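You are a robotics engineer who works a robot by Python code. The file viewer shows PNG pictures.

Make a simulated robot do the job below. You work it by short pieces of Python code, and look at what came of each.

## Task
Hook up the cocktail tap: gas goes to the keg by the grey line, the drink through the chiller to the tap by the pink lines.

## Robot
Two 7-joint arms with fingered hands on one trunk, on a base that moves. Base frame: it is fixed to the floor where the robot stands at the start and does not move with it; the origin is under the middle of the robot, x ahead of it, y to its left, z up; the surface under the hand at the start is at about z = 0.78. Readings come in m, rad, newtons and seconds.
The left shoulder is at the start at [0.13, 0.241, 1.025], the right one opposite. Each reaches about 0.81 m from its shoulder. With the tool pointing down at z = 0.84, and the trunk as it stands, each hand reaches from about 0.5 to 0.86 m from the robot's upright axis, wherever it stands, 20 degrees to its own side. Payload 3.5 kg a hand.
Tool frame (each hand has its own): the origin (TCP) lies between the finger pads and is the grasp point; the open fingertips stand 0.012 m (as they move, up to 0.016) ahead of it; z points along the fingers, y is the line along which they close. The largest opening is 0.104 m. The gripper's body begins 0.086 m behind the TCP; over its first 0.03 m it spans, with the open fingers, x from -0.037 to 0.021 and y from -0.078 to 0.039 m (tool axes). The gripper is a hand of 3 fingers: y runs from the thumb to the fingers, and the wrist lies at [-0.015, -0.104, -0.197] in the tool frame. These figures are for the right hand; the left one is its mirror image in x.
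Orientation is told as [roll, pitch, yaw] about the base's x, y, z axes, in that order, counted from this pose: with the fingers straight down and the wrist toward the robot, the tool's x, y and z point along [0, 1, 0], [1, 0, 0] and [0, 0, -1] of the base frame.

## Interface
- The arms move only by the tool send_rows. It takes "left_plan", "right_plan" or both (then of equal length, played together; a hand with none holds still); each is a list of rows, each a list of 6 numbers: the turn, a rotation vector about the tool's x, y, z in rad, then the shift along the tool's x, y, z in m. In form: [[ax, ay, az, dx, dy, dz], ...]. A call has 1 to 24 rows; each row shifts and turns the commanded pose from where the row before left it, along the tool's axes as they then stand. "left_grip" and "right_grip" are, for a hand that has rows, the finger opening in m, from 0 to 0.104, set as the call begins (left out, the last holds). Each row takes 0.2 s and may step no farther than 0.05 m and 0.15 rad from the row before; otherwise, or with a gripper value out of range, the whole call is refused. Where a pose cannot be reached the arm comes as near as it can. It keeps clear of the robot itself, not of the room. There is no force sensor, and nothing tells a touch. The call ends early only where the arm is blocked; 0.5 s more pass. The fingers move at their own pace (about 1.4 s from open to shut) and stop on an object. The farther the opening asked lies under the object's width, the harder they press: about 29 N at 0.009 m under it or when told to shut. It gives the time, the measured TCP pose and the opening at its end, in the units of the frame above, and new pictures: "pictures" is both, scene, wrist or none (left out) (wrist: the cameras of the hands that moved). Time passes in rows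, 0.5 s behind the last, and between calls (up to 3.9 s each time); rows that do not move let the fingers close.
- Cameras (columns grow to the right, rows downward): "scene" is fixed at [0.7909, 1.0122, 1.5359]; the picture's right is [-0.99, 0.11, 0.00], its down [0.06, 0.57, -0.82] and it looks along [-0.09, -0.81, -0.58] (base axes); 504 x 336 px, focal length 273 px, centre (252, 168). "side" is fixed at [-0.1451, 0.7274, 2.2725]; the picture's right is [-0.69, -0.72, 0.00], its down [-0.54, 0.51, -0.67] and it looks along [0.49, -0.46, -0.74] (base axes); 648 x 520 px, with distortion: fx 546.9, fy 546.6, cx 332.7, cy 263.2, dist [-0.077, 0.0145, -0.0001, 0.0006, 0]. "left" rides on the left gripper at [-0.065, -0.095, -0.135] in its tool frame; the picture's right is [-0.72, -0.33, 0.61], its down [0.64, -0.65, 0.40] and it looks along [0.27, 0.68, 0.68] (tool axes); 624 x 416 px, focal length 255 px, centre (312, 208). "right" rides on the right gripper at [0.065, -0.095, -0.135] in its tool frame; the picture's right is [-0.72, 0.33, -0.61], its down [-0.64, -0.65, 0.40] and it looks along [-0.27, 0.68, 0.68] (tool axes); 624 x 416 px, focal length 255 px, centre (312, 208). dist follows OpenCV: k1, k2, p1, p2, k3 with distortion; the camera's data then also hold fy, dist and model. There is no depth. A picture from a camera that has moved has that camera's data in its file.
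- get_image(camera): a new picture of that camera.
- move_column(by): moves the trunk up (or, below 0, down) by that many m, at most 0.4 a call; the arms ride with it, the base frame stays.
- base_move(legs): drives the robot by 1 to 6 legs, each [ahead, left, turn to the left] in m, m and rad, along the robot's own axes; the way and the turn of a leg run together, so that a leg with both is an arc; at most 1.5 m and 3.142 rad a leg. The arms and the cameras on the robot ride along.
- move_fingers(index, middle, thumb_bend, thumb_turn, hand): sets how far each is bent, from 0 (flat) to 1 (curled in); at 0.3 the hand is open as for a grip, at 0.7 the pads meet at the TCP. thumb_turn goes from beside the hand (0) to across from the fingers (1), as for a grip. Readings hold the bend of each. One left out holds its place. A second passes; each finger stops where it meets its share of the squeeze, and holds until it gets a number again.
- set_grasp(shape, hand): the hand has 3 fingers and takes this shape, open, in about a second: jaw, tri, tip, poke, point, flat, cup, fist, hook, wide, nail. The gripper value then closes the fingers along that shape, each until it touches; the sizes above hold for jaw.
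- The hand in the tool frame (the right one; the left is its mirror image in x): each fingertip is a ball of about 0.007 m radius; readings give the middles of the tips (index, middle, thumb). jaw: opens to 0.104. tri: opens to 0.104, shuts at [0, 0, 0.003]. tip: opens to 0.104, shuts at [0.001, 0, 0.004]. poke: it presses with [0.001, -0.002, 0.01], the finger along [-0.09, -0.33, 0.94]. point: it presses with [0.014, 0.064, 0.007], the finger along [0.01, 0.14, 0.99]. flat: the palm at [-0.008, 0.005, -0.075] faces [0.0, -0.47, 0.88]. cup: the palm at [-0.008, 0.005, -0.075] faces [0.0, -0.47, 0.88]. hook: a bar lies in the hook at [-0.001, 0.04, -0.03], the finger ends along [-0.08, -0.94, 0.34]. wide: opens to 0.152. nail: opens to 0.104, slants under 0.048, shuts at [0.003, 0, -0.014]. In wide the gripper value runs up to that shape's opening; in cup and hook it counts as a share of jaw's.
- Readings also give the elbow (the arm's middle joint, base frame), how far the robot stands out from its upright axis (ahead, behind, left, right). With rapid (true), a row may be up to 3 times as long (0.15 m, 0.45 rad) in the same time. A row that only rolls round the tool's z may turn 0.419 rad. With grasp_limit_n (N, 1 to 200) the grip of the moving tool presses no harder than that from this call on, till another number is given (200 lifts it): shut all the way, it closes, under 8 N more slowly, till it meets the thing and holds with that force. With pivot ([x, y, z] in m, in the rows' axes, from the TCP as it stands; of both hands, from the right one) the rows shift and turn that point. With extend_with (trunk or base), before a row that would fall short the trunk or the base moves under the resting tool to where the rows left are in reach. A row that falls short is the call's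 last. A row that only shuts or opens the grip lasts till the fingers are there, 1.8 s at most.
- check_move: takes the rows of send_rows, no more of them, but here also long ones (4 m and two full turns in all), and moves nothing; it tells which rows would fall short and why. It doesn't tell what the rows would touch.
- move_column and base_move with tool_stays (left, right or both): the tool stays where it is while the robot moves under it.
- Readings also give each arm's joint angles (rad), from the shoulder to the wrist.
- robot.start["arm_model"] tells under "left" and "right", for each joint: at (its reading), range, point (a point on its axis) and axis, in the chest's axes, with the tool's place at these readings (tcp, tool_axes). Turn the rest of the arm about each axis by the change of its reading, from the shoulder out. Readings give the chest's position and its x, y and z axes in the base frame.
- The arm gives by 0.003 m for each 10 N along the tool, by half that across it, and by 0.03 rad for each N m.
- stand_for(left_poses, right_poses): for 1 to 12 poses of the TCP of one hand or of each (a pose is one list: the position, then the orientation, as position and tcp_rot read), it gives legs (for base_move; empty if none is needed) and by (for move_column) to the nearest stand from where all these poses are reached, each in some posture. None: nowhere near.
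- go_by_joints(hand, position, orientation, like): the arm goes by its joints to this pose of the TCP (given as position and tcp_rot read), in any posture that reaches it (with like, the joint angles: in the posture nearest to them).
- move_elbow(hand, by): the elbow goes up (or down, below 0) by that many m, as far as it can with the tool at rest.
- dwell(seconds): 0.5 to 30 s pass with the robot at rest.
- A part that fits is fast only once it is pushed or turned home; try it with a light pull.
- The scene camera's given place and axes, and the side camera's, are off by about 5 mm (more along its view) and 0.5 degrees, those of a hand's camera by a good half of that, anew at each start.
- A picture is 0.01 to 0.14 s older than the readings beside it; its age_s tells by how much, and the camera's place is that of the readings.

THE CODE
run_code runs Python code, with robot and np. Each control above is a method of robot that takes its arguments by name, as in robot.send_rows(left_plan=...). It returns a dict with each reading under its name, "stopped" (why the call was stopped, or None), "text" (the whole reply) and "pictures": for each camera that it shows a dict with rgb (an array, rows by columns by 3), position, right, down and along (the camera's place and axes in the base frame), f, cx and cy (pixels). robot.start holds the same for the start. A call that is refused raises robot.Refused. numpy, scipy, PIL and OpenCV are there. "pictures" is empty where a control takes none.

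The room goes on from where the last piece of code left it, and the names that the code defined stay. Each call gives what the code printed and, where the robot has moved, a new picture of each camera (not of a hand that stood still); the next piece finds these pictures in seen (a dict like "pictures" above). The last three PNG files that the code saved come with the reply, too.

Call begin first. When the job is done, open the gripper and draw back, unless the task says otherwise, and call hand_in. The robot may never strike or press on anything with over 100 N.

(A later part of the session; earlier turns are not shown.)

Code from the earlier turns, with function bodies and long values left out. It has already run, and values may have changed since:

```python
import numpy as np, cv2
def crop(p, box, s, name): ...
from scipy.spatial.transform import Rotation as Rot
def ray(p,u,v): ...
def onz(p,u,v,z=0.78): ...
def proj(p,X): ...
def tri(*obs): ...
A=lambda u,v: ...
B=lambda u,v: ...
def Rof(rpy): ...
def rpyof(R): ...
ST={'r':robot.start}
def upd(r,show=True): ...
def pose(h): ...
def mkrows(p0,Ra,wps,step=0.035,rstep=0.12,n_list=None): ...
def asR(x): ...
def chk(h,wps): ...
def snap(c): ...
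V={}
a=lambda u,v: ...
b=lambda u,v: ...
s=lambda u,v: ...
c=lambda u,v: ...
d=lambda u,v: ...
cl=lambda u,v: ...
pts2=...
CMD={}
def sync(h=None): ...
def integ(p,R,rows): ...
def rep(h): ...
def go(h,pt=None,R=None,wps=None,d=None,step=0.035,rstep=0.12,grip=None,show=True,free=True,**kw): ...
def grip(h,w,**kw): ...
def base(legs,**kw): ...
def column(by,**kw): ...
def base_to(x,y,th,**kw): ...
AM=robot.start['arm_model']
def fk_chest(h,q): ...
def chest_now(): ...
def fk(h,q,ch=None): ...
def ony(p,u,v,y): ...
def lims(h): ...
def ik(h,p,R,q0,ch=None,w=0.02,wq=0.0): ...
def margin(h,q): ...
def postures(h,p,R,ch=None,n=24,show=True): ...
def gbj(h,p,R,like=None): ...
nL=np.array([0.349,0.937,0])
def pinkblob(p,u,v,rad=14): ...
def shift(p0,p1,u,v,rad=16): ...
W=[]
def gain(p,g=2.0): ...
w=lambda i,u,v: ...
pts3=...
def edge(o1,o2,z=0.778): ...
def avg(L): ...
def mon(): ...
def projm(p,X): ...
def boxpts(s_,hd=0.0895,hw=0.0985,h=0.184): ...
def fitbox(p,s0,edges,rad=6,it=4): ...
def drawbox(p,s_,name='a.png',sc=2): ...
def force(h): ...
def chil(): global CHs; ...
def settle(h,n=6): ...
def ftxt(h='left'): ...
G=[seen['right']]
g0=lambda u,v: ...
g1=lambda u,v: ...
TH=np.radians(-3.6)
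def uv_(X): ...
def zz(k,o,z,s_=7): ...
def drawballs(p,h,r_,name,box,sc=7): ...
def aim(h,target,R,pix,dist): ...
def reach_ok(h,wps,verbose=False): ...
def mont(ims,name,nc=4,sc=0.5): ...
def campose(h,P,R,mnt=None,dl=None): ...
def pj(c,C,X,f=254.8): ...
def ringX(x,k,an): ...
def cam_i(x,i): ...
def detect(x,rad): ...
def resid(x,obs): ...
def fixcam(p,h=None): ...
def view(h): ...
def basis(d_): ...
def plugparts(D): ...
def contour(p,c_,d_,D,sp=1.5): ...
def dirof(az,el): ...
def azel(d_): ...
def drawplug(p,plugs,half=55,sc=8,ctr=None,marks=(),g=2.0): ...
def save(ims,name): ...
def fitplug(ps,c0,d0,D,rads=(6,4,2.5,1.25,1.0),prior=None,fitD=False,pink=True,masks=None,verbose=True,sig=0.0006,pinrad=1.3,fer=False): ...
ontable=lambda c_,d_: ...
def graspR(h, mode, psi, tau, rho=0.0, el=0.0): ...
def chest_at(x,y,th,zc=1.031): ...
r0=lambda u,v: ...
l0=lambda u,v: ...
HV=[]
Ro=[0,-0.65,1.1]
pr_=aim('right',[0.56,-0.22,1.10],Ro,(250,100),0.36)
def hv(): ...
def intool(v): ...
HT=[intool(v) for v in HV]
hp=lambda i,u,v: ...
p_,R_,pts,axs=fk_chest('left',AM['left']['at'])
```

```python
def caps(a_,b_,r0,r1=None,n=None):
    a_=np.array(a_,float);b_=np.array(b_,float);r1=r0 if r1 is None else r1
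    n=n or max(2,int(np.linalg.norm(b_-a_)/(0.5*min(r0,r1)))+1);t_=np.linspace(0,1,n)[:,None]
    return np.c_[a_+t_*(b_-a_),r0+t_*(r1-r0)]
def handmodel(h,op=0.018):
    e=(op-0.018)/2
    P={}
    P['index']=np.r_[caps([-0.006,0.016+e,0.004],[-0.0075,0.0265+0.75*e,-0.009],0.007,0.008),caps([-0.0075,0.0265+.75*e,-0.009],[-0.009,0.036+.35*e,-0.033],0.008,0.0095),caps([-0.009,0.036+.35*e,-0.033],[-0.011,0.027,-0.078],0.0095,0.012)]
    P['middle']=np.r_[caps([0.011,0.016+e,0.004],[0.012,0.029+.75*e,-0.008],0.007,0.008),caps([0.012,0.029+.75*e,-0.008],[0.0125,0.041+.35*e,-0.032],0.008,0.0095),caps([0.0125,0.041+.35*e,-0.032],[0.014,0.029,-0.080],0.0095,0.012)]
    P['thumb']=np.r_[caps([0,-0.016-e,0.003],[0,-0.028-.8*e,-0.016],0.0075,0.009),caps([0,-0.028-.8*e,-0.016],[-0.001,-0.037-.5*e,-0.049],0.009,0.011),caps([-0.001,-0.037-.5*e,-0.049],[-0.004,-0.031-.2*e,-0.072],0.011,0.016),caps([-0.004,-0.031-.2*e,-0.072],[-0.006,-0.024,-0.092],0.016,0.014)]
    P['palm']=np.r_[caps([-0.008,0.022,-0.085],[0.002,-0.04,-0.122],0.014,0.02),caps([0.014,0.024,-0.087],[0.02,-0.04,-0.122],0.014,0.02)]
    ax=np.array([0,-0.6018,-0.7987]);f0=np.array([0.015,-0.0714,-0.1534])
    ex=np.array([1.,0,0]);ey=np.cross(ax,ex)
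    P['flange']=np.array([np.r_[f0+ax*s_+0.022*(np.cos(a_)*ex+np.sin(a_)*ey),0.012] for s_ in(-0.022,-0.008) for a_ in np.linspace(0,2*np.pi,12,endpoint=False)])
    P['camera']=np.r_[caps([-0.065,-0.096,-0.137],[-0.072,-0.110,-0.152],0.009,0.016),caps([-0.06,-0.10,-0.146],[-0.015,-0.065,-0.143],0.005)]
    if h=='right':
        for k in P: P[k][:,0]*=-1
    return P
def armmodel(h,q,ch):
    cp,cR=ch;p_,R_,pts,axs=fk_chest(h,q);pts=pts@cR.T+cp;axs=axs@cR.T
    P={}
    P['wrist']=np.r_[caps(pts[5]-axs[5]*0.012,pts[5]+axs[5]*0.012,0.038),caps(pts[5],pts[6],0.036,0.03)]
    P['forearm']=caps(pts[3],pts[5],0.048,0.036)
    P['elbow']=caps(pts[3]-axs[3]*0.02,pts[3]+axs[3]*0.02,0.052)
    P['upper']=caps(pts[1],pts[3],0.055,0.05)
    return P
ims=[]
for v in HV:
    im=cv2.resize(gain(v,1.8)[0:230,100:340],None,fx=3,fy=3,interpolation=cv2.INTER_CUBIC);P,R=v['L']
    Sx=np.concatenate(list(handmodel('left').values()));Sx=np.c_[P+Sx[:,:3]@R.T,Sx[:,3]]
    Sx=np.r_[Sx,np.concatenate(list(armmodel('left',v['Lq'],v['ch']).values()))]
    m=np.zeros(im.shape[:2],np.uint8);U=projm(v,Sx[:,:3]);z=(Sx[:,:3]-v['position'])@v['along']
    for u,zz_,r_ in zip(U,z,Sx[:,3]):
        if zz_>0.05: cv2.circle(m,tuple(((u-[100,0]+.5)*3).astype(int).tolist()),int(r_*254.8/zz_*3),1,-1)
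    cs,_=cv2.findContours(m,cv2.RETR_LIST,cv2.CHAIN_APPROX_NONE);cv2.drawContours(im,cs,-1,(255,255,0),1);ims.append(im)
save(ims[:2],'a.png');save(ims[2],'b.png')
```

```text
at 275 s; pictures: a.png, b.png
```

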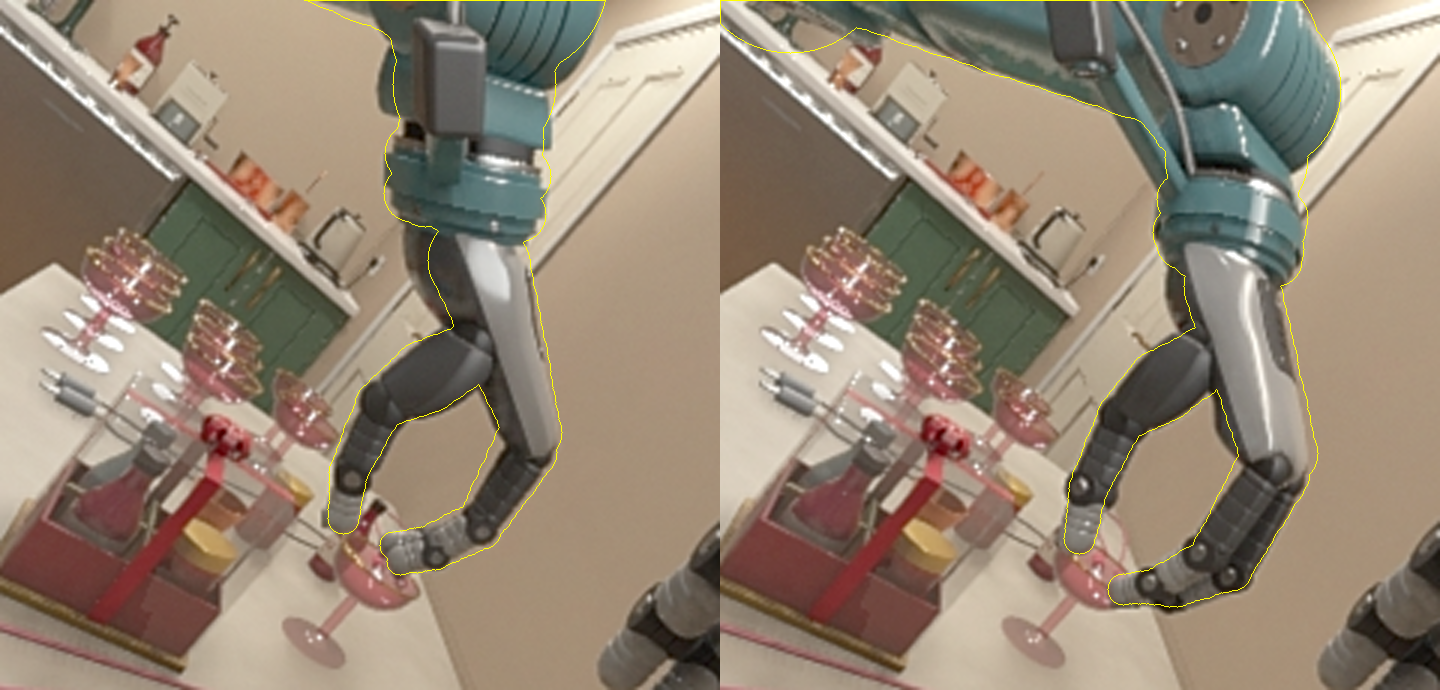

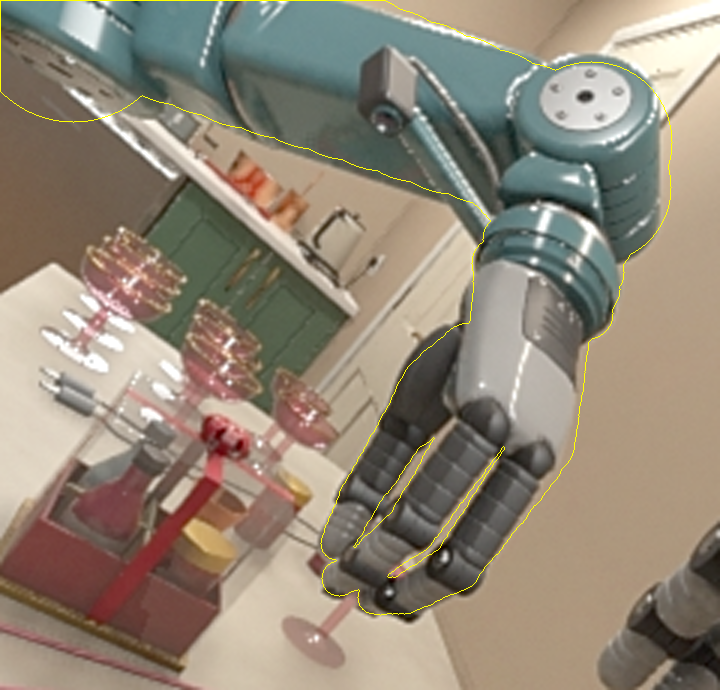

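```python
for k in('a','b','c','d','f'): fixcam(V[k],'right')
for k in('cl','e','fl','gl','h','i'): fixcam(V[k],'left')
for p in W: fixcam(p,'left')
for p in G: fixcam(p,'right')
def tri2(o):
    o=[(p,u-.5,v-.5) for p,u,v in o if p.get('fixed')]
    return tri(*o) if len(o)>1 else (None,None)
allp={}
for dct in(pts,pts2,pts3) if False else ():
    pass
obsd=dict(
kegG=[a(359,282),b(146,648),cl(179,531),g0(139,288)],
kegD=[w(0,93,964),w(1,211,933),w(2,353,815),a(543,358),b(449,606),cl(290,429),g0(333,487)],
gas=[w(1,420,533),w(2,430,424),b(696,579),a(714,435),cl(434,304)],
keg_fl=[a(259,294),b(19,703),g0(67,293),g1(53,130)],
keg_fr=[w(0,354,900),w(1,430,883),w(2,483,719),b(536,621),a(586,420),g1(255,485)],
keg_frt=[a(640,347),b(561,551),g0(428,500),g1(243,357)],
gas_fl=[w(0,387,823),w(1,465,822),w(2,499,667),b(571,620),a(610,433),g1(263,518)],
gas_br=[g0(871,693),g1(729,605)],gas_brt=[g0(941,601),g1(794,539)],
chil_bl=[w(0,524,619),w(1,605,661),w(2,594,511),b(671,656),a(665,496),g1(238,637)],
chil_blt=[w(1,105,132),w(2,175,92),a(825,370),b(820,529)],
chil_fl=[cl(609,555),a(518,756),b(674,996)],chil_fr=[c(265,699),cl(1066,318)],chil_br=[c(479,476),d(88,573)],
OUT=[c(145,607),cl(944,307)],IN=[cl(691,446),a(632,784)],tap=[c(892,719),d(791,774)],
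tap_fl=[c(789,724),d(659,804)],tap_fr=[c(919,750),d(836,785)],tap_flt=[c(860,679),d(733,752)],
box1=[a(218,392),b(83,910)],box2=[w(0,455,942),w(1,479,1028),w(2,697,852),a(493,480),b(490,793)],box3=[a(406,710),b(562,1073)],
glassrim=[c(670,635),d(414,797)],
jigtop=[(V['f'],334,396),(V['h'],511,107)],jigbot=[(V['f'],302,391),(V['h'],529,131)],
lidribL=[(V['f'],340,362),(V['h'],494,140)],bow=[(V['f'],416,378),(V['h'],465,99)],
cap=[(V['a'],364,53),(V['fl'],261,86),(W[2],108,108),(V['i'],376,76),(G[0],289,20)],kegcap=[(V['e'],250,35),(V['i'],305,152)],
)
PT={}
for k,o in obsd.items():
    X,e=tri2(o);PT[k]=X;print(k,X,e,uv_(X))
crop(gain(V['f']),(270,300,450,416),6,'a.png');crop(gain(V['h']),(400,60,570,180),6,'b.png')
```

```text
kegG [ 0.7421 -0.63    0.8294] [0.0008, 0.001, 0.0022, 0.0005] [0.0082 0.207 ]
kegD [ 0.7349 -0.7258  0.829 ] [0.0002, 0.0014, 0.0005, 0.0003, 0.0008, 0.0025, 0.0004] [0.007  0.1109]
gas [ 0.7205 -0.8366  0.8309] [0.0021, 0.0004, 0.0013, 0.001, 0.004] [-0.0005 -0.0007]
keg_fl [ 0.7452 -0.5896  0.7831] [0.0007, 0.0004, 0.0004, 0.001] [0.0086 0.2475]
keg_fr [ 0.732  -0.7686  0.7801] [0.0013, 0.0012, 0.0004, 0.0005, 0.0014, 0.0013] [0.0067 0.0679]
keg_frt [ 0.7348 -0.7665  0.8719] [0.0008, 0.0004, 0.001, 0.0004] [0.0094 0.0702]
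gas_fl [ 0.7274 -0.7848  0.7802] [0.0009, 0.0019, 0.001, 0.0009, 0.002, 0.0019] [0.0032 0.0515]
gas_br [ 0.8984 -0.9112  0.7771] [0.0002, 0.0002] [ 0.1817 -0.064 ]
gas_brt [ 0.8938 -0.9098  0.873 ] [0.0007, 0.0007] [ 0.1771 -0.0628]
chil_bl [ 0.6949 -0.8297  0.7803] [0.0007, 0.0015, 0.0007, 0.0013, 0.0006, 0.0019] [-0.0264  0.0046]
chil_blt [ 0.6921 -0.831   0.967 ] [0.0006, 0.0012, 0.0004, 0.0004] [-0.0292  0.0032]
chil_fl [ 0.5259 -0.7678  0.7822] [0.0016, 0.001, 0.0006] [-0.199   0.0558]
chil_fr [ 0.4596 -0.9566  0.776 ] [0.0013, 0.0013] [-0.2533 -0.1367]
chil_br [ 0.629  -1.0178  0.7766] [0.0007, 0.0007] [-0.0804 -0.1873]
OUT [ 0.4751 -0.9109  0.8258] [0.002, 0.002] [-0.2408 -0.0902]
IN [ 0.51   -0.8115  0.8302] [0.0011, 0.0011] [-0.2121  0.0112]
tap [ 0.4977 -1.3067  0.8256] [0.0002, 0.0002] [-0.1933 -0.4838]
tap_fl [ 0.5    -1.2482  0.7759] [0.0, 0.0] [-0.1947 -0.4253]
tap_fr [ 0.4962 -1.3638  0.7837] [0.0007, 0.0007] [-0.1912 -0.5408]
tap_flt [ 0.5043 -1.2551  0.861 ] [0.0003, 0.0003] [-0.19   -0.4319]
box1 [ 0.6568 -0.5992  0.8354] [0.0003, 0.0003] [-0.079   0.2323]
box2 [ 0.6494 -0.7158  0.8338] [0.0005, 0.0006, 0.0006, 0.0, 0.0005] [-0.0791  0.1155]
box3 [ 0.5333 -0.706   0.8354] [0.001, 0.001] [-0.1955  0.118 ]
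glassrim [ 0.4924 -1.118   0.8797] [0.0012, 0.0012] [-0.2104 -0.2958]
jigtop [ 0.3829 -1.3132  0.862 ] [0.0002, 0.0002] [-0.3074 -0.4975]
jigbot [ 0.3829 -1.3023  0.7909] [0.0007, 0.0007] [-0.3082 -0.4866]
lidribL [ 0.4492 -1.3852  0.7853] [0.0017, 0.0017] [-0.2368 -0.5652]
bow [ 0.4439 -1.4555  0.9123] [0.0009, 0.0009] [-0.2376 -0.6357]
cap [ 0.8399 -0.8492  1.1188] [0.0052, 0.0009, 0.002, 0.0022, 0.0016] [ 0.1195 -0.0057]
kegcap [ 0.8666 -0.6872  1.1109] [0.0018, 0.0018] [0.136  0.1576]
at 275 s; pictures: a.png, b.png
```

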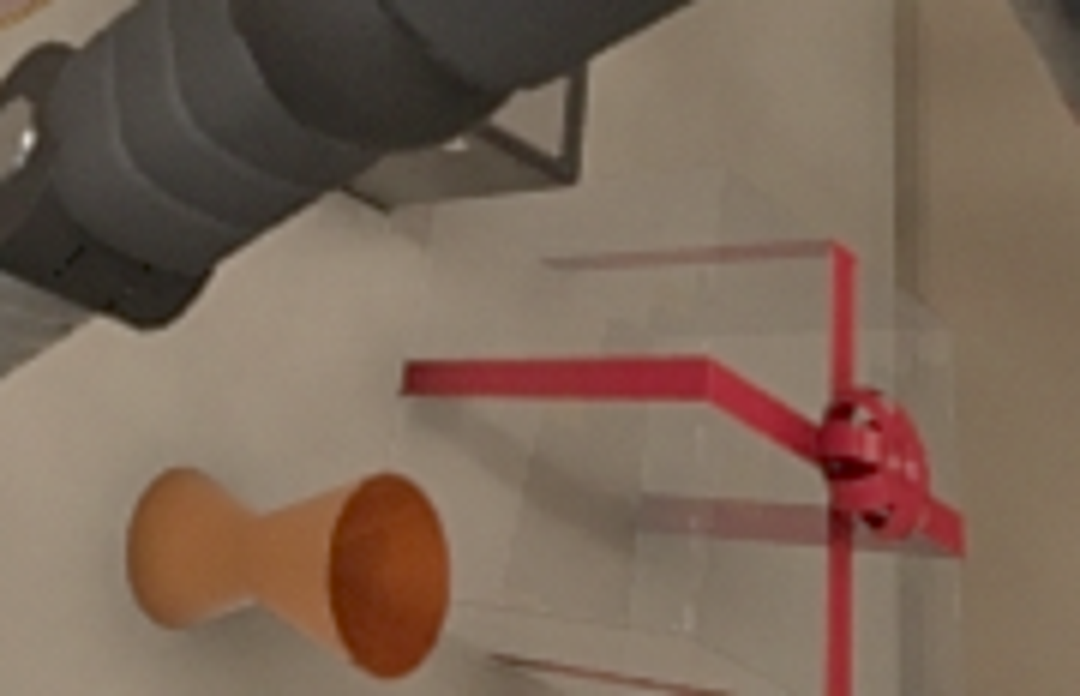

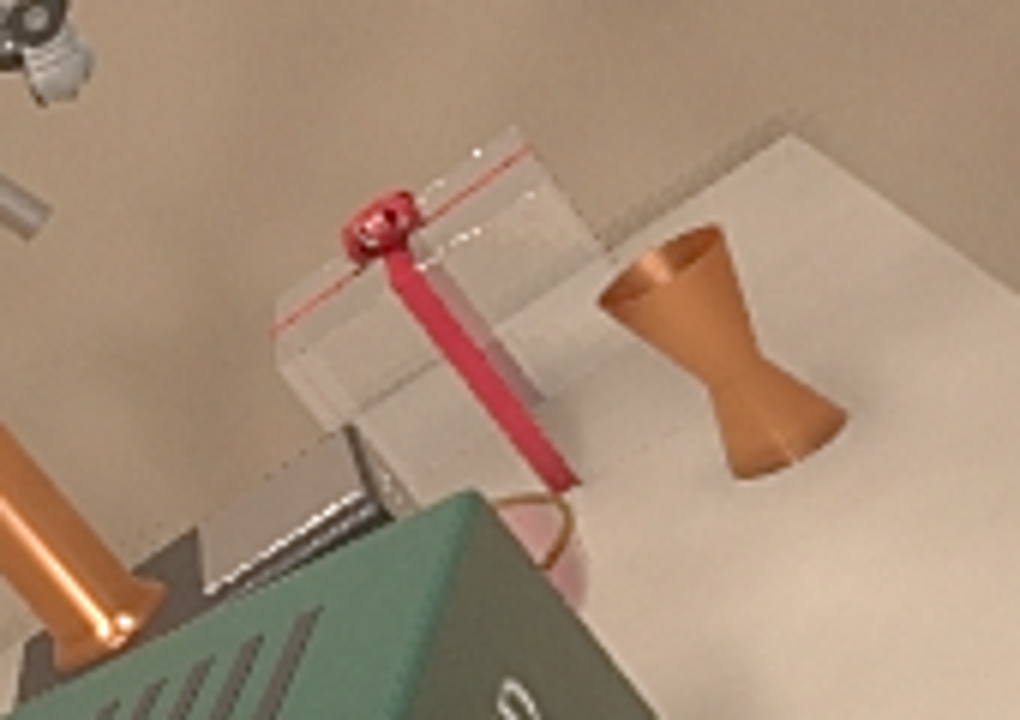

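```python
def sd_box(X,cx,cy,th,hd,hw,z0,z1):
    c_,n_=np.cos(th),np.sin(th);dx,dy=X[:,0]-cx,X[:,1]-cy
    q=np.c_[np.abs(dx*c_+dy*n_)-hd,np.abs(-dx*n_+dy*c_)-hw,np.abs(X[:,2]-(z0+z1)/2)-(z1-z0)/2]
    return np.linalg.norm(np.maximum(q,0),axis=1)+np.minimum(q.max(1),0)
def sd_cyl(X,cx,cy,r_,z0,z1):
    q=np.c_[np.hypot(X[:,0]-cx,X[:,1]-cy)-r_,np.abs(X[:,2]-(z0+z1)/2)-(z1-z0)/2]
    return np.linalg.norm(np.maximum(q,0),axis=1)+np.minimum(q.max(1),0)
GAS0=np.array([0.8108,-0.8462,np.radians(-5.6)]);GASP=GAS0.copy()
rad_=np.radians
def scene(gp=None):
    gp=GASP if gp is None else gp;e=np.array([np.cos(gp[2]),np.sin(gp[2])])
    bt=gp[:2]+0.03*e;ga_=gp[:2]-0.06*e
    return dict(
    table=lambda X:sd_box(X,0.652,-0.45,rad_(-3.6),0.29,1.235,0.74,0.78),
    wall=lambda X:0.207-((X[:,0]-0.721)*np.cos(TH)+(X[:,1]+0.836)*np.sin(TH)),
    sidewall=lambda X:(-(X[:,0]-0.721)*np.sin(TH)+(X[:,1]+0.836)*np.cos(TH))+0.84,
    chiller=lambda X:sd_box(X,0.577,-0.893,rad_(-20.2),0.09,0.10,0.78,0.967),
    kegstand=lambda X:sd_box(X,0.828,-0.686,rad_(-4.2),0.09,0.09,0.78,0.872),
    keg=lambda X:np.minimum(sd_cyl(X,0.828,-0.686,0.082,0.87,1.075),sd_cyl(X,0.828,-0.686,0.04,0.87,1.125)),
    gasstand=lambda X:sd_box(X,gp[0],gp[1],gp[2],0.09,0.055,0.78,0.868),
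    bottle=lambda X:np.minimum(sd_cyl(X,bt[0],bt[1],0.033,0.86,1.08),sd_cyl(X,bt[0],bt[1],0.014,0.86,1.135)),
    gauge=lambda X:sd_box(X,ga_[0],ga_[1],gp[2],0.012,0.022,0.86,0.912),
    redbox=lambda X:sd_box(X,0.595,-0.652,rad_(-4),0.061,0.061,0.78,0.836),
    rack=lambda X:sd_box(X,0.645,-1.097,rad_(-4),0.05,0.062,0.78,0.828),
    glass1=lambda X:sd_cyl(X,0.492,-1.118,0.049,0.78,0.882),
    tapstand=lambda X:sd_box(X,0.588,-1.31,rad_(-2.3),0.09,0.058,0.78,0.868),
    tower=lambda X:np.minimum(sd_cyl(X,0.622,-1.308,0.025,0.86,1.125),sd_box(X,0.57,-1.305,0,0.045,0.016,1.035,1.175)),
    jigger=lambda X:sd_cyl(X,0.383,-1.308,0.024,0.78,0.868),
    lid=lambda X:sd_box(X,0.444,-1.452,rad_(-4),0.066,0.066,0.78,0.925),
    tray=lambda X:sd_cyl(X,0.688,-0.353,0.17,0.78,0.795),
    gift=lambda X:np.minimum(sd_box(X,0.589,0.031,rad_(-3.5),0.064,0.064,0.78,0.917),sd_cyl(X,0.589,0.031,0.025,0.78,0.942)),
    glass2=lambda X:sd_cyl(X,0.77,0.12,0.05,0.78,0.885),
    jar=lambda X:sd_cyl(X,0.715,0.28,0.025,0.78,0.86),
    smallbottle=lambda X:sd_cyl(X,0.805,0.295,0.022,0.78,0.895),
    )
_hm=handmodel
def handmodel(h,op=0.018):
    P=_hm(h,op);sg=1 if h=='left' else -1
    P['heel']=caps([-0.003*sg,-0.048,-0.112],[0.02*sg,-0.05,-0.112],0.018)
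    return P
def clear(h,P,R,op=0.02,gp=None,q=None,ch=None,skip=(),top=3,sc=None):
    parts={k:np.c_[P+v[:,:3]@R.T,v[:,3]] for k,v in handmodel(h,op).items()}
    if q is None: parts['wrist']=np.array([np.r_[P+R@np.array([0.015 if h=='left' else -0.015,-0.1045,-0.197]),0.048]])
    else: parts.update(armmodel(h,q,ch or chest_now()))
    names=np.concatenate([[k]*len(v) for k,v in parts.items()]);Sx=np.concatenate(list(parts.values()));out=[]
    for k,f_ in (sc or scene(gp)).items():
        if k in skip: continue
        dd=f_(Sx[:,:3])-Sx[:,3];j=dd.argmin();out.append((round(float(dd[j])*1000,1),k,str(names[j])))
    return sorted(out)[:top]
def gas_corners(gp):
    e=np.array([np.cos(gp[2]),np.sin(gp[2])]);n_=np.array([-e[1],e[0]])
    return {k:gp[:2]+a_*e+b_*n_ for k,(a_,b_) in dict(FL=(-.09,.055),FR=(-.09,-.055),BL=(.09,.055),BR=(.09,-.055),S=(-.09,0)).items()}
print({k:v for k,v in gas_corners(GAS0).items()})
def from_uv(u,v): return np.array([0.721+u*np.cos(TH)-v*np.sin(TH),-0.836+u*np.sin(TH)+v*np.cos(TH)])
res=[]
for dth in(20,24,28,35):
    th=rad_(-2.0-dth);e=np.array([np.cos(th),np.sin(th)]);n_=np.array([-e[1],e[0]])
    Su=0.199-(0.18*e+0.055*n_)[0];Sv=0.066-0.055*n_[1]
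    cuv=np.array([Su,Sv])+0.09*e;gp=np.r_[from_uv(*cuv),th+TH];Sx=np.r_[gas_corners(gp)['S'],0.83];dv=dirof(gp[2],0)
    sc=scene(gp);sc={k:sc[k] for k in('chiller','kegstand','keg','gasstand','bottle','gauge','redbox','table')}
    print('turn',dth,'S uv',round(Su,3),round(Sv,3),'centre shift',np.round(np.linalg.norm(gp[:2]-GAS0[:2]),3))
    for h,mode in(('left','B'),('right','B'),('right','A'),('left','A')):
        best=[]
        for tau in(5,15,25,35,45,60):
            for rho in(-20,-10,0,10,20,30,40):
                R=graspR(h,mode,gp[2],rad_(tau),rad_(rho));m=[]
                for back in(0.021,0.040):
                    m+=clear(h,Sx-dv*back,R,0.021,top=2,sc=sc,skip=('gasstand',))
                best.append((min(m),tau,rho))
        best.sort(reverse=True);print('   ',h,mode,best[:2])
```

```text
{'FL': array([ 0.7266, -0.7827]), 'FR': array([ 0.7159, -0.8922]), 'BL': array([ 0.9057, -0.8002]), 'BR': array([ 0.895 , -0.9097]), 'S': array([ 0.7212, -0.8374])}
turn 20 S uv 0.012 0.015 centre shift 0.015
    left B [((-6.4, 'chiller', 'index'), 35, 30), ((-11.6, 'chiller', 'middle'), 35, 20)]
    right B [((-10.0, 'chiller', 'camera'), 35, 40), ((-11.3, 'kegstand', 'middle'), 5, 20)]
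    right A [((-12.6, 'chiller', 'middle'), 45, 30), ((-17.8, 'chiller', 'middle'), 45, 20)]
    left A [((-0.1, 'chiller', 'thumb'), 45, 40), ((-3.0, 'kegstand', 'index'), 35, 40)]
turn 24 S uv 0.013 0.017 centre shift 0.019
    left B [((-4.9, 'redbox', 'camera'), 35, 30), ((-8.9, 'chiller', 'middle'), 45, 20)]
    right B [((-11.1, 'chiller', 'camera'), 45, 40), ((-12.2, 'kegstand', 'middle'), 5, 20)]
    right A [((-6.8, 'chiller', 'middle'), 45, 30), ((-11.9, 'chiller', 'middle'), 45, 20)]
    left A [((-4.3, 'kegstand', 'index'), 45, 40), ((-8.1, 'kegstand', 'index'), 35, 30)]
turn 28 S uv 0.016 0.018 centre shift 0.022
    left B [((-6.5, 'redbox', 'camera'), 45, 20), ((-6.9, 'keg', 'flange'), 35, 20)]
    right B [((-14.9, 'kegstand', 'middle'), 45, 30), ((-15.0, 'kegstand', 'middle'), 45, 40)]
    right A [((-9.4, 'redbox', 'wrist'), 60, 20), ((-10.4, 'chiller', 'middle'), 60, 10)]
    left A [((-7.6, 'redbox', 'palm'), 60, 40), ((-10.3, 'kegstand', 'index'), 45, 40)]
turn 35 S uv 0.022 0.022 centre shift 0.028
    left B [((-9.2, 'chiller', 'middle'), 60, -20), ((-10.0, 'kegstand', 'thumb'), 60, -10)]
    right B [((-19.5, 'kegstand', 'middle'), 25, 10), ((-20.0, 'kegstand', 'middle'), 5, 10)]
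    right A [((-7.3, 'kegstand', 'thumb'), 60, -20), ((-7.3, 'chiller', 'index'), 45, -20)]
    left A [((-15.7, 'kegstand', 'index'), 25, 10), ((-17.0, 'kegstand', 'index'), 60, 20)]
at 275 s; pictures: none, as the robot has not moved
```

```python
go('right',[0.46,-0.58,1.13],[0,-0.2,0.2],show=False)
go('left',[0.52,-0.14,1.10],[0,-0.3,-0.9],show=False)
r=base_to(-0.06,-0.86,-0.063)
go('right',[0.42,-1.06,1.11],[0,0,-0.15])
r=upd(robot.move_fingers(index=0.05,middle=0.05,thumb_bend=0.45,thumb_turn=1.0,hand='left'),False);print(r['left_fingertips'],r['left_bend'])
Rt=Rof([0,-0.45,-1.75])
tip=np.array(r['left_fingertips'][2])
pc=np.array([0.526,-0.768,0.947])+0.04*np.array([0.937,-0.349,0])
pT=pc+nL*(0.0075+0.012)-Rt@tip
print(pT,[pT+Rt@np.array(t_) for t_ in r['left_fingertips']])
reach_ok('left',[(pT+nL*0.03+[0,0,0.06],Rt),(pT,Rt)],True)
```

```text
t 281.4 stopped None base [-0.0541, -0.8392, -0.062] trunk [-0.133, 0.621]
  left [0.488, -0.6738, 1.1013] [0.001, -0.3, -0.897] open 0.018 elb [0.2522, -0.3645, 1.0989] q [2.229, 1.08, -1.22, 1.859, 1.892, -1.194, 0.084]
  right [0.4278, -1.1146, 1.1296] [-0.003, -0.203, 0.206] open 0.0495 elb [0.1533, -1.3458, 1.1533] q [2.69, 1.094, -1.529, 1.99, 1.698, -1.447, 0.707]
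right at [ 0.4199 -1.0586  1.1127] [-0.001, -0.005, -0.152] meas-cmd mm [-0.1  1.4  2.7] rot [-0.002 -0.005 -0.002] open 0.0495 bend [0.51, 0.51, 0.51, 1.0] elb [0.2035, -1.2901, 1.1975] q [2.677, 0.792, -1.541, 1.925, 1.698, -1.716, 1.21] t 282.7
[[-0.0095, 0.0732, -0.0045], [0.0111, 0.0764, 0.0011], [0.0, -0.0394, 0.0028]] [0.21, 0.2, 0.45, 0.99]
[ 0.5642 -0.7974  0.9667] [array([ 0.5434, -0.8586,  1.0026]), array([ 0.5628, -0.8675,  0.9989]), array([ 0.5703, -0.7637,  0.947 ])]
left every row is in reach
at 284 s; pictures: scene, right, left, side
```

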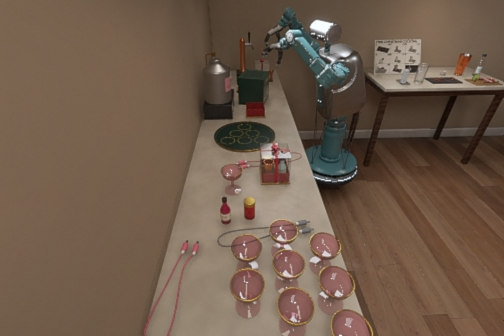

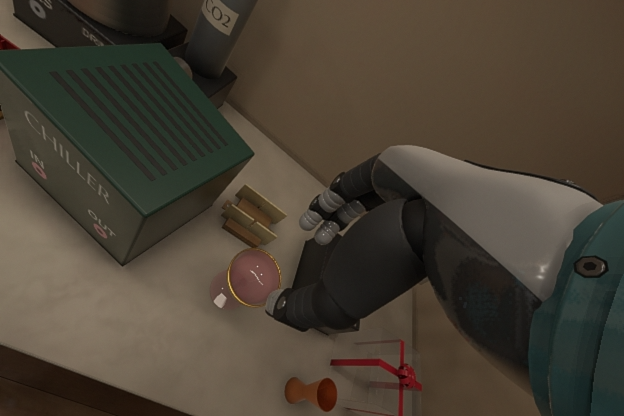

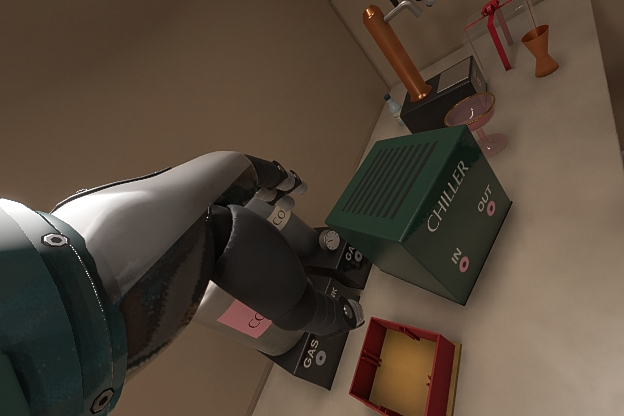

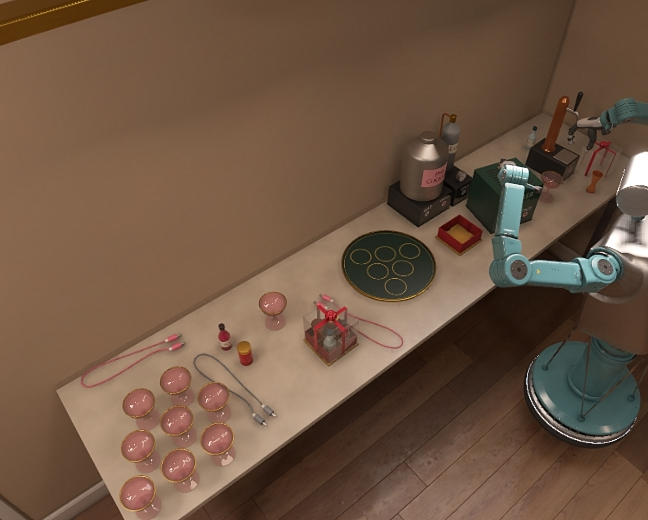

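```python
go('left',wps=[(pT+nL*0.03+[0,0,0.06],Rt),(pT+nL*0.02,Rt),(pT,Rt)])
print(settle('left'))
Pz,Rz=CMD['left']
def pj_err():
    pm,Rm=pose('left');return np.round((pm-Pz)@nL*1000,1),np.round((pm-Pz)*1000,1),np.round(Rot.from_matrix(Rm@Rz.T).as_rotvec(),3)
for tb in(0.52,0.56,0.60,0.64,0.68,0.72,0.78):
    r=upd(robot.move_fingers(thumb_bend=tb,hand='left'),False)
    e=pj_err();print(tb,r['left_bend'],r['left_fingertips'][2],e,r['chest position'],r['stopped'])
    if e[0]>13: break
```

```text
left at [ 0.5636 -0.7958  0.9643] [0.002, -0.448, -1.754] meas-cmd mm [-0.6  1.6 -2.4] rot [ 0.002 -0.002 -0.003] open 0.1203 bend [0.04, 0.05, 0.33, 1.0] elb [0.3662, -0.5032, 1.0198] q [1.784, 0.503, -1.127, 1.072, 2.29, -1.386, -1.115] t 286.6
[ 0.0004 -0.0003 -0.0004 -0.0001 -0.0039 -0.0001]
0.52 [0.04, 0.05, 0.59, 1.0] [-0.0055, -0.0326, 0.0035] (np.float64(-0.1), array([-0.3,  0. ,  0.8]), array([-0., -0.,  0.])) [0.0524, -0.8459, 1.0381] None
0.56 [0.04, 0.05, 0.4, 1.0] [-0.0058, -0.0277, 0.0027] (np.float64(-0.1), array([-0.3,  0. ,  0.8]), array([-0.   ,  0.001, -0.   ])) [0.0524, -0.8459, 1.0381] None
0.6 [0.04, 0.05, 0.38, 1.0] [-0.0066, -0.0285, 0.0038] (np.float64(-0.2), array([-0.3, -0.1,  1. ]), array([-0.   ,  0.001, -0.   ])) [0.0524, -0.8459, 1.0381] None
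0.64 [0.04, 0.05, 0.33, 1.0] [-0.009, -0.0246, 0.0046] (np.float64(0.7), array([0.8, 0.5, 0.6]), array([-0.   ,  0.001, -0.   ])) [0.0525, -0.8456, 1.0381] None
0.68 [0.04, 0.05, 0.07, 1.0] [-0.0052, -0.0332, 0.0051] (np.float64(-0.6), array([-0.2, -0.6,  0.3]), array([-0.   ,  0.001, -0.   ])) [0.0524, -0.8459, 1.0381] None
0.72 [0.04, 0.05, 0.33, 1.0] [-0.0011, -0.0236, 0.0065] (np.float64(1.5), array([1. , 1.3, 0.9]), array([ 0.003, -0.002,  0.003])) [0.0528, -0.8457, 1.0381] None
0.78 [0.04, 0.05, 0.33, 1.0] [0.008, -0.0302, 0.0053] (np.float64(-0.6), array([-0.2, -0.5,  1.2]), array([-0.001, -0.001,  0.002])) [0.0524, -0.8459, 1.0381] None
at 297 s; pictures: scene, left, side
```

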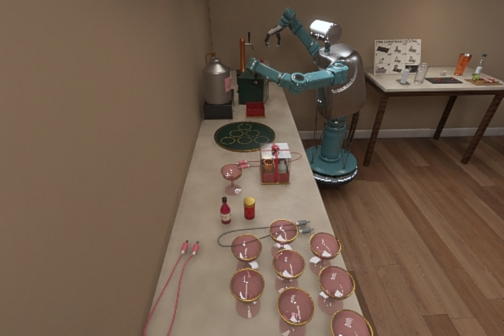

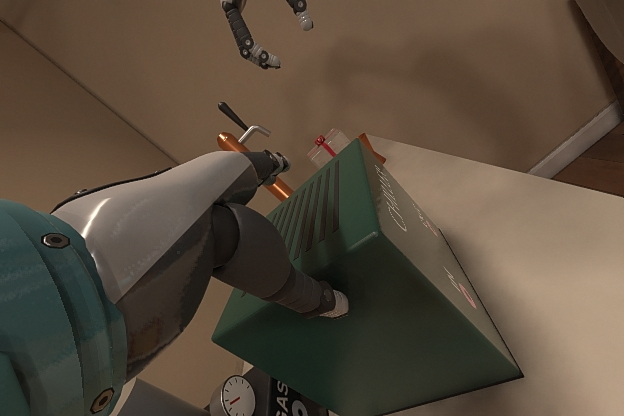

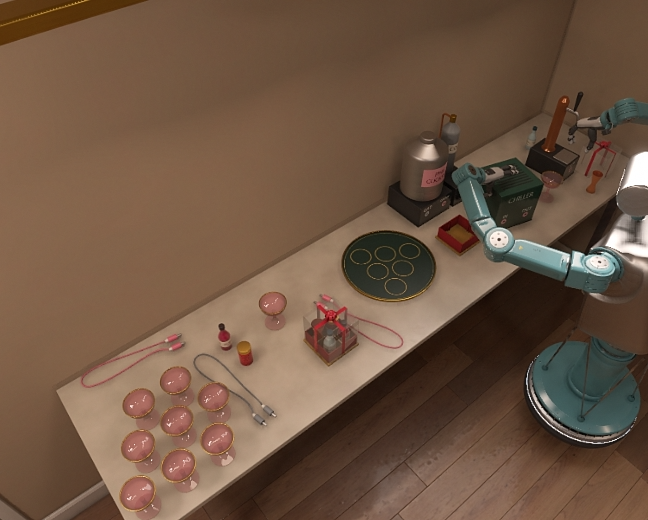

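```python
for i in range(6):
    r=upd(robot.dwell(seconds=0.6),False)
    print(r['left_bend'],r['left_fingertips'][2],pj_err(),r['chest position'])
print(r['text'])
```

```text
[0.04, 0.05, 0.33, 1.0] [0.0095, -0.0288, 0.0048] (np.float64(-0.5), array([-0.1, -0.5,  1.2]), array([-0.001, -0.001,  0.002])) [0.0524, -0.8459, 1.0381]
[0.04, 0.05, 0.33, 1.0] [0.0095, -0.0288, 0.0048] (np.float64(-0.6), array([-0.1, -0.6,  1.2]), array([-0.001, -0.001,  0.002])) [0.0524, -0.8459, 1.0381]
[0.04, 0.05, 0.33, 1.0] [0.0095, -0.0288, 0.0048] (np.float64(-0.6), array([-0.2, -0.6,  1.2]), array([-0.001, -0.001,  0.002])) [0.0524, -0.8459, 1.0381]
[0.04, 0.05, 0.33, 1.0] [0.0095, -0.0288, 0.0048] (np.float64(-0.6), array([-0.1, -0.6,  1.2]), array([-0.001, -0.001,  0.002])) [0.0524, -0.8459, 1.0381]
[0.04, 0.05, 0.33, 1.0] [0.0095, -0.0288, 0.0048] (np.float64(-0.6), array([-0.2, -0.6,  1.2]), array([-0.001, -0.001,  0.002])) [0.0524, -0.8459, 1.0381]
[0.04, 0.05, 0.33, 1.0] [0.0095, -0.0288, 0.0048] (np.float64(-0.6), array([-0.1, -0.6,  1.2]), array([-0.001, -0.001,  0.002])) [0.0524, -0.8459, 1.0381]
time: 300.7
left_position: [0.5643, -0.7978, 0.9667]
left_tcp_rot: [0.006, -0.45, -1.752]
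left_opening: 0.1091
left_shape: fingers
left_bend: [0.04, 0.05, 0.33, 1.0]
left_fingertips: [[-0.0105, 0.0909, -0.0181], [0.0115, 0.0994, -0.0136], [0.0095, -0.0288, 0.0048]]
left_joint angles: [1.785, 0.497, -1.124, 1.065, 2.286, -1.389, -1.114]
left_elbow: [0.3687, -0.5016, 1.0221]
right_position: [0.4196, -1.0586, 1.1128]
right_tcp_rot: [-0.001, -0.005, -0.15]
right_opening: 0.0495
right_shape: jaw
right_bend: [0.51, 0.51, 0.51, 1.0]
right_fingertips: [[0.0059, 0.0318, 0.0037], [-0.0111, 0.0326, 0.004], [-0.0002, -0.0334, 0.0028]]
right_joint angles: [2.676, 0.794, -1.541, 1.929, 1.698, -1.714, 1.21]
right_elbow: [0.208, -1.2942, 1.2005]
trunk travel left (down, up): [-0.133, 0.621]
robot x, y, heading: [-0.0541, -0.8388, -0.062]
stands out: [0.703, 0.24, 0.436, 0.498]
chest position: [0.0524, -0.8459, 1.0381]
chest axes: [[0.9526, -0.0583, -0.2984], [0.0611, 0.9981, 0.0], [0.2979, -0.0182, 0.9544]]
at 301 s; pictures: scene, side
```

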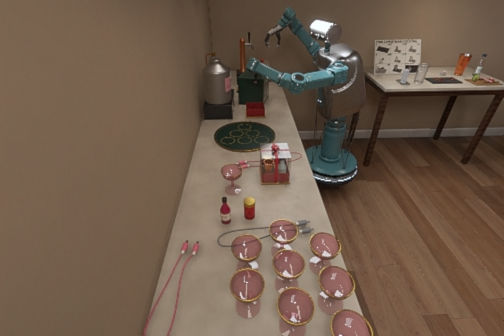

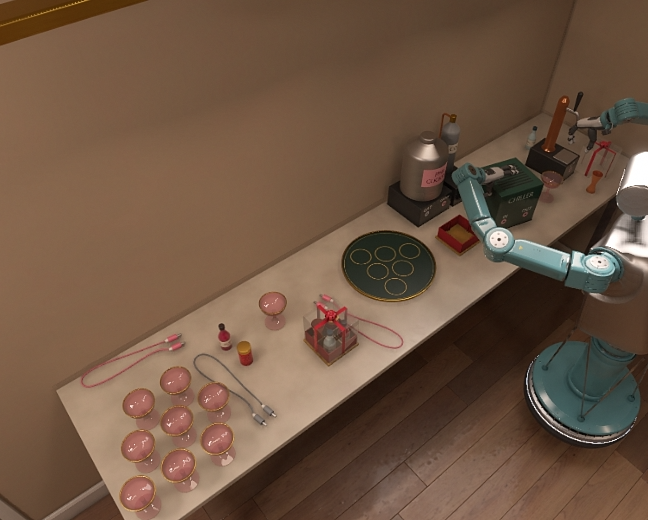

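```python
go('left',wps=[(pT+nL*0.02,Rt),(pT+nL*0.04+[0,0,0.08],Rt),([0.50,-0.64,1.10],[0,-0.3,-0.9])])
r=upd(robot.set_grasp(shape='jaw',hand='left'),False)
def search(gp,hms,backs=(0.021,0.040),taus=(0,10,20,30,45,60),rhos=(-50,-40,-30,-20,-10,0,10,20,30,40,50),n=2):
    Sx=np.r_[gas_corners(gp)['S'],0.83];dv=dirof(gp[2],0)
    sc=scene(gp);sc={k:sc[k] for k in('chiller','kegstand','keg','gasstand','bottle','gauge','redbox','table','rack','wall')}
    for h,mode in hms:
        best=[]
        for tau in taus:
            for rho in rhos:
                R=graspR(h,mode,gp[2],rad_(tau),rad_(rho));m=[]
                for back in backs: m+=clear(h,Sx-dv*back,R,0.021,top=2,sc=sc,skip=('gasstand',))
                best.append((min(m),tau,rho))
        best.sort(reverse=True);print('   ',h,mode,best[:n])
ALL=(('left','B'),('right','B'),('right','A'),('left','A'))
for dth,cv in((28,-0.05),(28,-0.08),(40,-0.05),(50,-0.05),(60,-0.05)):
    th=rad_(-2.0+dth);e=np.array([np.cos(th),np.sin(th)]);n_=np.array([-e[1],e[0]])
    cu=0.199-(0.09*e-0.055*n_)[0];gp=np.r_[from_uv(cu,cv),th+TH]
    print('turn',dth,'centre',round(cu,3),cv,'shift',np.round(np.linalg.norm(gp[:2]-GAS0[:2]),3),{k:uv_(v).round(3).tolist() for k,v in gas_corners(gp).items()})
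    search(gp,ALL)
```

```text
left at [ 0.5013 -0.6393  1.1029] [-0.006, -0.303, -0.892] meas-cmd mm [1.3 0.7 2.9] rot [-0.006  0.003  0.006] open 0.1091 bend [0.04, 0.05, 0.33, 1.0] elb [0.245, -0.3563, 1.0899] q [2.171, 1.119, -1.173, 1.778, 1.929, -1.236, -0.035] t 303.6
turn 28 centre 0.094 -0.05 shift 0.046 {'FL': [-0.011, -0.04], 'FR': [0.037, -0.139], 'BL': [0.151, 0.039], 'BR': [0.199, -0.06], 'S': [0.013, -0.09]}
    left B [((17.5, 'chiller', 'thumb'), 0, -50), ((16.3, 'chiller', 'thumb'), 0, -40)]
    right B [((10.2, 'chiller', 'index'), 0, -40), ((8.4, 'chiller', 'index'), 10, -40)]
    right A [((17.5, 'chiller', 'thumb'), 0, -50), ((16.3, 'chiller', 'thumb'), 0, -40)]
    left A [((8.3, 'chiller', 'middle'), 0, -50), ((6.3, 'chiller', 'middle'), 10, -50)]
turn 28 centre 0.094 -0.08 shift 0.076 {'FL': [-0.011, -0.07], 'FR': [0.037, -0.169], 'BL': [0.151, 0.009], 'BR': [0.199, -0.09], 'S': [0.013, -0.12]}
    left B [((13.5, 'rack', 'index'), 0, -30), ((12.1, 'gauge', 'palm'), 0, -20)]
    right B [((11.6, 'rack', 'thumb'), 0, -40), ((11.6, 'gauge', 'palm'), 0, -30)]
    right A [((7.5, 'rack', 'middle'), 0, -30), ((3.1, 'rack', 'middle'), 0, -40)]
    left A [((12.9, 'rack', 'thumb'), 0, -40), ((10.5, 'chiller', 'middle'), 0, -30)]
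turn 40 centre 0.094 -0.05 shift 0.046 {'FL': [-0.011, -0.062], 'FR': [0.057, -0.149], 'BL': [0.131, 0.049], 'BR': [0.199, -0.038], 'S': [0.023, -0.105]}
    left B [((24.3, 'gauge', 'heel'), 0, -40), ((24.1, 'table', 'middle'), 0, -50)]
    right B [((21.0, 'gauge', 'middle'), 10, -30), ((20.7, 'gauge', 'middle'), 10, -40)]
    right A [((21.3, 'gauge', 'thumb'), 0, -50), ((19.0, 'gauge', 'thumb'), 0, -30)]
    left A [((25.3, 'gauge', 'index'), 10, -50), ((23.3, 'chiller', 'middle'), 10, -40)]
turn 50 centre 0.098 -0.05 shift 0.046 {'FL': [-0.003, -0.08], 'FR': [0.079, -0.154], 'BL': [0.117, 0.054], 'BR': [0.199, -0.02], 'S': [0.038, -0.117]}
    left B [((27.9, 'table', 'index'), 10, -40), ((25.9, 'chiller', 'camera'), 20, -40)]
    right B [((27.2, 'gauge', 'middle'), 30, -10), ((25.6, 'gauge', 'middle'), 10, 0)]
    right A [((29.2, 'table', 'middle'), 10, -30), ((27.1, 'table', 'middle'), 10, -40)]
    left A [((29.3, 'gauge', 'index'), 30, -30), ((28.7, 'gauge', 'index'), 30, -40)]
turn 60 centre 0.105 -0.05 shift 0.048 {'FL': [0.01, -0.097], 'FR': [0.104, -0.156], 'BL': [0.106, 0.056], 'BR': [0.199, -0.003], 'S': [0.057, -0.126]}
    left B [((29.9, 'table', 'index'), 10, -30), ((29.2, 'table', 'index'), 20, -30)]
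    right B [((32.6, 'gauge', 'middle'), 30, 10), ((31.6, 'table', 'index'), 20, 20)]
    right A [((31.5, 'table', 'middle'), 10, -20), ((29.9, 'table', 'middle'), 20, -20)]
    left A [((33.7, 'gauge', 'index'), 30, 0), ((32.6, 'table', 'middle'), 20, 10)]
at 304 s; pictures: scene, left, side
```

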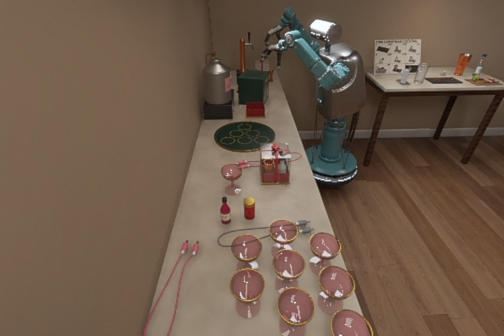

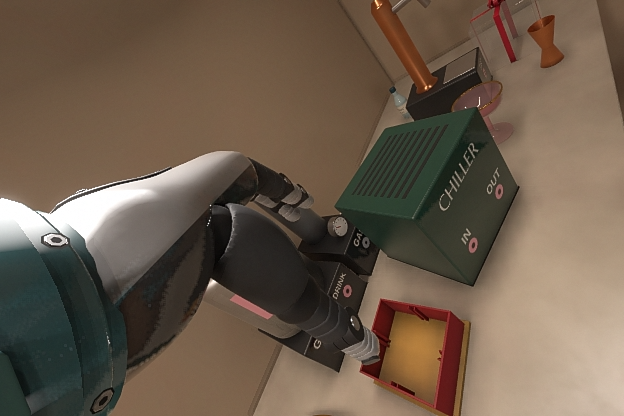

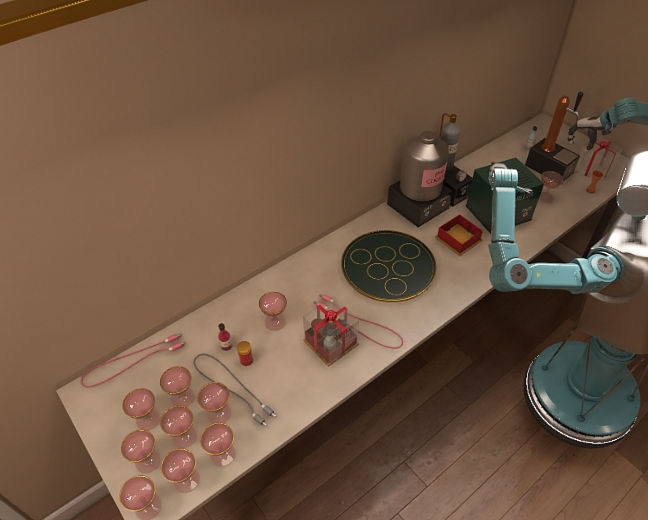

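```python
for dth,cv in((26,-0.045),(26,-0.035),(26,-0.025),(22,-0.045)):
    th=rad_(-2.0+dth);e=np.array([np.cos(th),np.sin(th)]);n_=np.array([-e[1],e[0]])
    cu=0.193-(0.09*e-0.055*n_)[0];gp=np.r_[from_uv(cu,cv),th+TH]
    print('turn',dth,'centre',round(cu,3),cv,'shift',np.round(np.linalg.norm(gp[:2]-GAS0[:2]),3),{k:uv_(v).round(3).tolist() for k,v in gas_corners(gp).items()})
    search(gp,(('left','B'),('right','A')),taus=(-5,0,5),rhos=(-55,-50,-45,-40,-35))
def sideR(h,phi,dip):
    z=dirof(phi,-dip);up=np.array([0,0,1.]);x=up-z*(up@z);x/=np.linalg.norm(x)
    if h=='left': x=-x
    return np.c_[x,np.cross(z,x),z]
Bc=np.r_[GAS0[:2]+0.03*dirof(GAS0[2],0)[:2],1.04];print(Bc)
for phi in(-10,0,10,20,30):
    R=sideR('right',rad_(phi),rad_(10));P=Bc-R@np.array([0,-0.003,-0.035])
    print(phi,P,clear('right',P,R,0.085,skip=('bottle',),top=4),clear('right',P-R[:,2]*0.05,R,0.085,skip=('bottle',),top=2))
R=sideR('right',rad_(10),rad_(10));P=Bc-R@np.array([0,-0.003,-0.035])
for bx,by in((0.04,-0.72),(0.06,-0.62)):
    ch=chest_at(bx,by,-0.063,1.06);print(bx,by)
    for q,m,e in postures('right',P,R,ch,n=12): print('     ',clear('right',P,R,0.085,q=q,ch=ch,skip=('bottle',)))
```

```text
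turn 26 centre 0.088 -0.045 shift 0.041 {'FL': [-0.016, -0.031], 'FR': [0.029, -0.132], 'BL': [0.148, 0.042], 'BR': [0.193, -0.059], 'S': [0.006, -0.082]}
    left B [((8.7, 'chiller', 'thumb'), 0, -55), ((8.5, 'chiller', 'thumb'), -5, -55)]
    right A [((8.9, 'chiller', 'thumb'), 5, -55), ((8.7, 'chiller', 'thumb'), 0, -55)]
turn 26 centre 0.088 -0.035 shift 0.031 {'FL': [-0.016, -0.021], 'FR': [0.029, -0.122], 'BL': [0.148, 0.052], 'BR': [0.193, -0.049], 'S': [0.006, -0.072]}
    left B [((6.1, 'chiller', 'thumb'), 5, -55), ((5.8, 'chiller', 'thumb'), 0, -55)]
    right A [((6.1, 'chiller', 'thumb'), 5, -55), ((5.8, 'chiller', 'thumb'), 0, -55)]
turn 26 centre 0.088 -0.025 shift 0.021 {'FL': [-0.016, -0.011], 'FR': [0.029, -0.112], 'BL': [0.148, 0.062], 'BR': [0.193, -0.039], 'S': [0.006, -0.062]}
    left B [((3.2, 'chiller', 'thumb'), 5, -55), ((3.0, 'chiller', 'thumb'), 0, -55)]
    right A [((3.2, 'chiller', 'thumb'), 5, -55), ((3.0, 'chiller', 'thumb'), 0, -55)]
turn 22 centre 0.09 -0.045 shift 0.04 {'FL': [-0.014, -0.024], 'FR': [0.024, -0.128], 'BL': [0.155, 0.038], 'BR': [0.193, -0.066], 'S': [0.005, -0.076]}
    left B [((5.1, 'chiller', 'thumb'), 5, -55), ((4.9, 'chiller', 'thumb'), 0, -55)]
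    right A [((5.1, 'chiller', 'thumb'), 5, -55), ((4.9, 'chiller', 'thumb'), 0, -55)]
[ 0.8407 -0.8491  1.04  ]
-10 [ 0.8741 -0.8581  1.0339] [(3.3, 'keg', 'flange'), (36.9, 'wall', 'thumb'), (73.6, 'chiller', 'flange'), (104.6, 'gauge', 'flange')] [(15.3, 'keg', 'thumb'), (64.4, 'chiller', 'palm')]
0 [ 0.8751 -0.8521  1.0339] [(19.4, 'keg', 'thumb'), (37.1, 'wall', 'index'), (60.2, 'chiller', 'flange'), (99.7, 'gauge', 'flange')] [(21.8, 'keg', 'thumb'), (57.8, 'chiller', 'flange')]
10 [ 0.8751 -0.8461  1.0339] [(19.9, 'keg', 'thumb'), (29.1, 'wall', 'index'), (46.5, 'chiller', 'wrist'), (98.1, 'gauge', 'flange')] [(29.2, 'keg', 'thumb'), (48.0, 'chiller', 'wrist')]
20 [ 0.8741 -0.8402  1.0339] [(17.8, 'keg', 'thumb'), (22.6, 'wall', 'index'), (38.5, 'chiller', 'wrist'), (98.4, 'gauge', 'flange')] [(34.8, 'keg', 'thumb'), (47.0, 'chiller', 'wrist')]
30 [ 0.872  -0.8345  1.0339] [(16.8, 'keg', 'thumb'), (17.8, 'wall', 'index'), (38.4, 'chiller', 'wrist'), (98.2, 'gauge', 'flange')] [(40.9, 'keg', 'thumb'), (47.0, 'chiller', 'wrist')]
0.04 -0.72
[ 2.05 -0.07 -2.07  0.81 -2.57  1.17  0.07] margin 0.29 elbow [ 0.44 -0.94  1.1 ]
[ 1.55 -0.15 -0.77  0.81 -0.54 -1.18  2.62] margin 0.25 elbow [ 0.43 -0.92  0.99]
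[ 1.48 -0.23 -0.54  0.81  2.4   1.12 -0.61] margin 0.17 elbow [ 0.43 -0.9   0.97]
[ 2.11 -0.11 -2.23  0.81  0.71 -1.13 -3.  ] margin 0.00 elbow [ 0.44 -0.93  1.11]
      [(19.9, 'keg', 'thumb'), (29.1, 'wall', 'index'), (45.0, 'chiller', 'wrist')]
      [(-15.4, 'chiller', 'forearm'), (19.9, 'keg', 'thumb'), (29.1, 'wall', 'index')]
      [(-19.6, 'chiller', 'forearm'), (19.9, 'keg', 'thumb'), (29.1, 'wall', 'index')]
      [(19.9, 'keg', 'thumb'), (29.1, 'wall', 'index'), (44.7, 'chiller', 'wrist')]
0.06 -0.62
[ 1.33  0.02 -0.49  1.21 -0.57 -1.15  2.32] margin 0.43 elbow [ 0.44 -0.88  0.93]
[ 1.29 -0.07 -0.33  1.21  2.46  1.08 -0.92] margin 0.33 elbow [ 0.43 -0.85  0.92]
[ 2.13  0.27 -2.09  1.21 -2.68  1.2   0.16] margin 0.18 elbow [ 0.45 -0.94  1.12]
      [(-44.3, 'chiller', 'forearm'), (19.9, 'keg', 'thumb'), (29.1, 'wall', 'index')]
      [(-46.7, 'chiller', 'forearm'), (19.9, 'keg', 'thumb'), (29.1, 'wall', 'index')]
      [(19.9, 'keg', 'thumb'), (29.1, 'wall', 'index'), (44.8, 'chiller', 'wrist')]
at 304 s; pictures: none, as the robot has not moved
```

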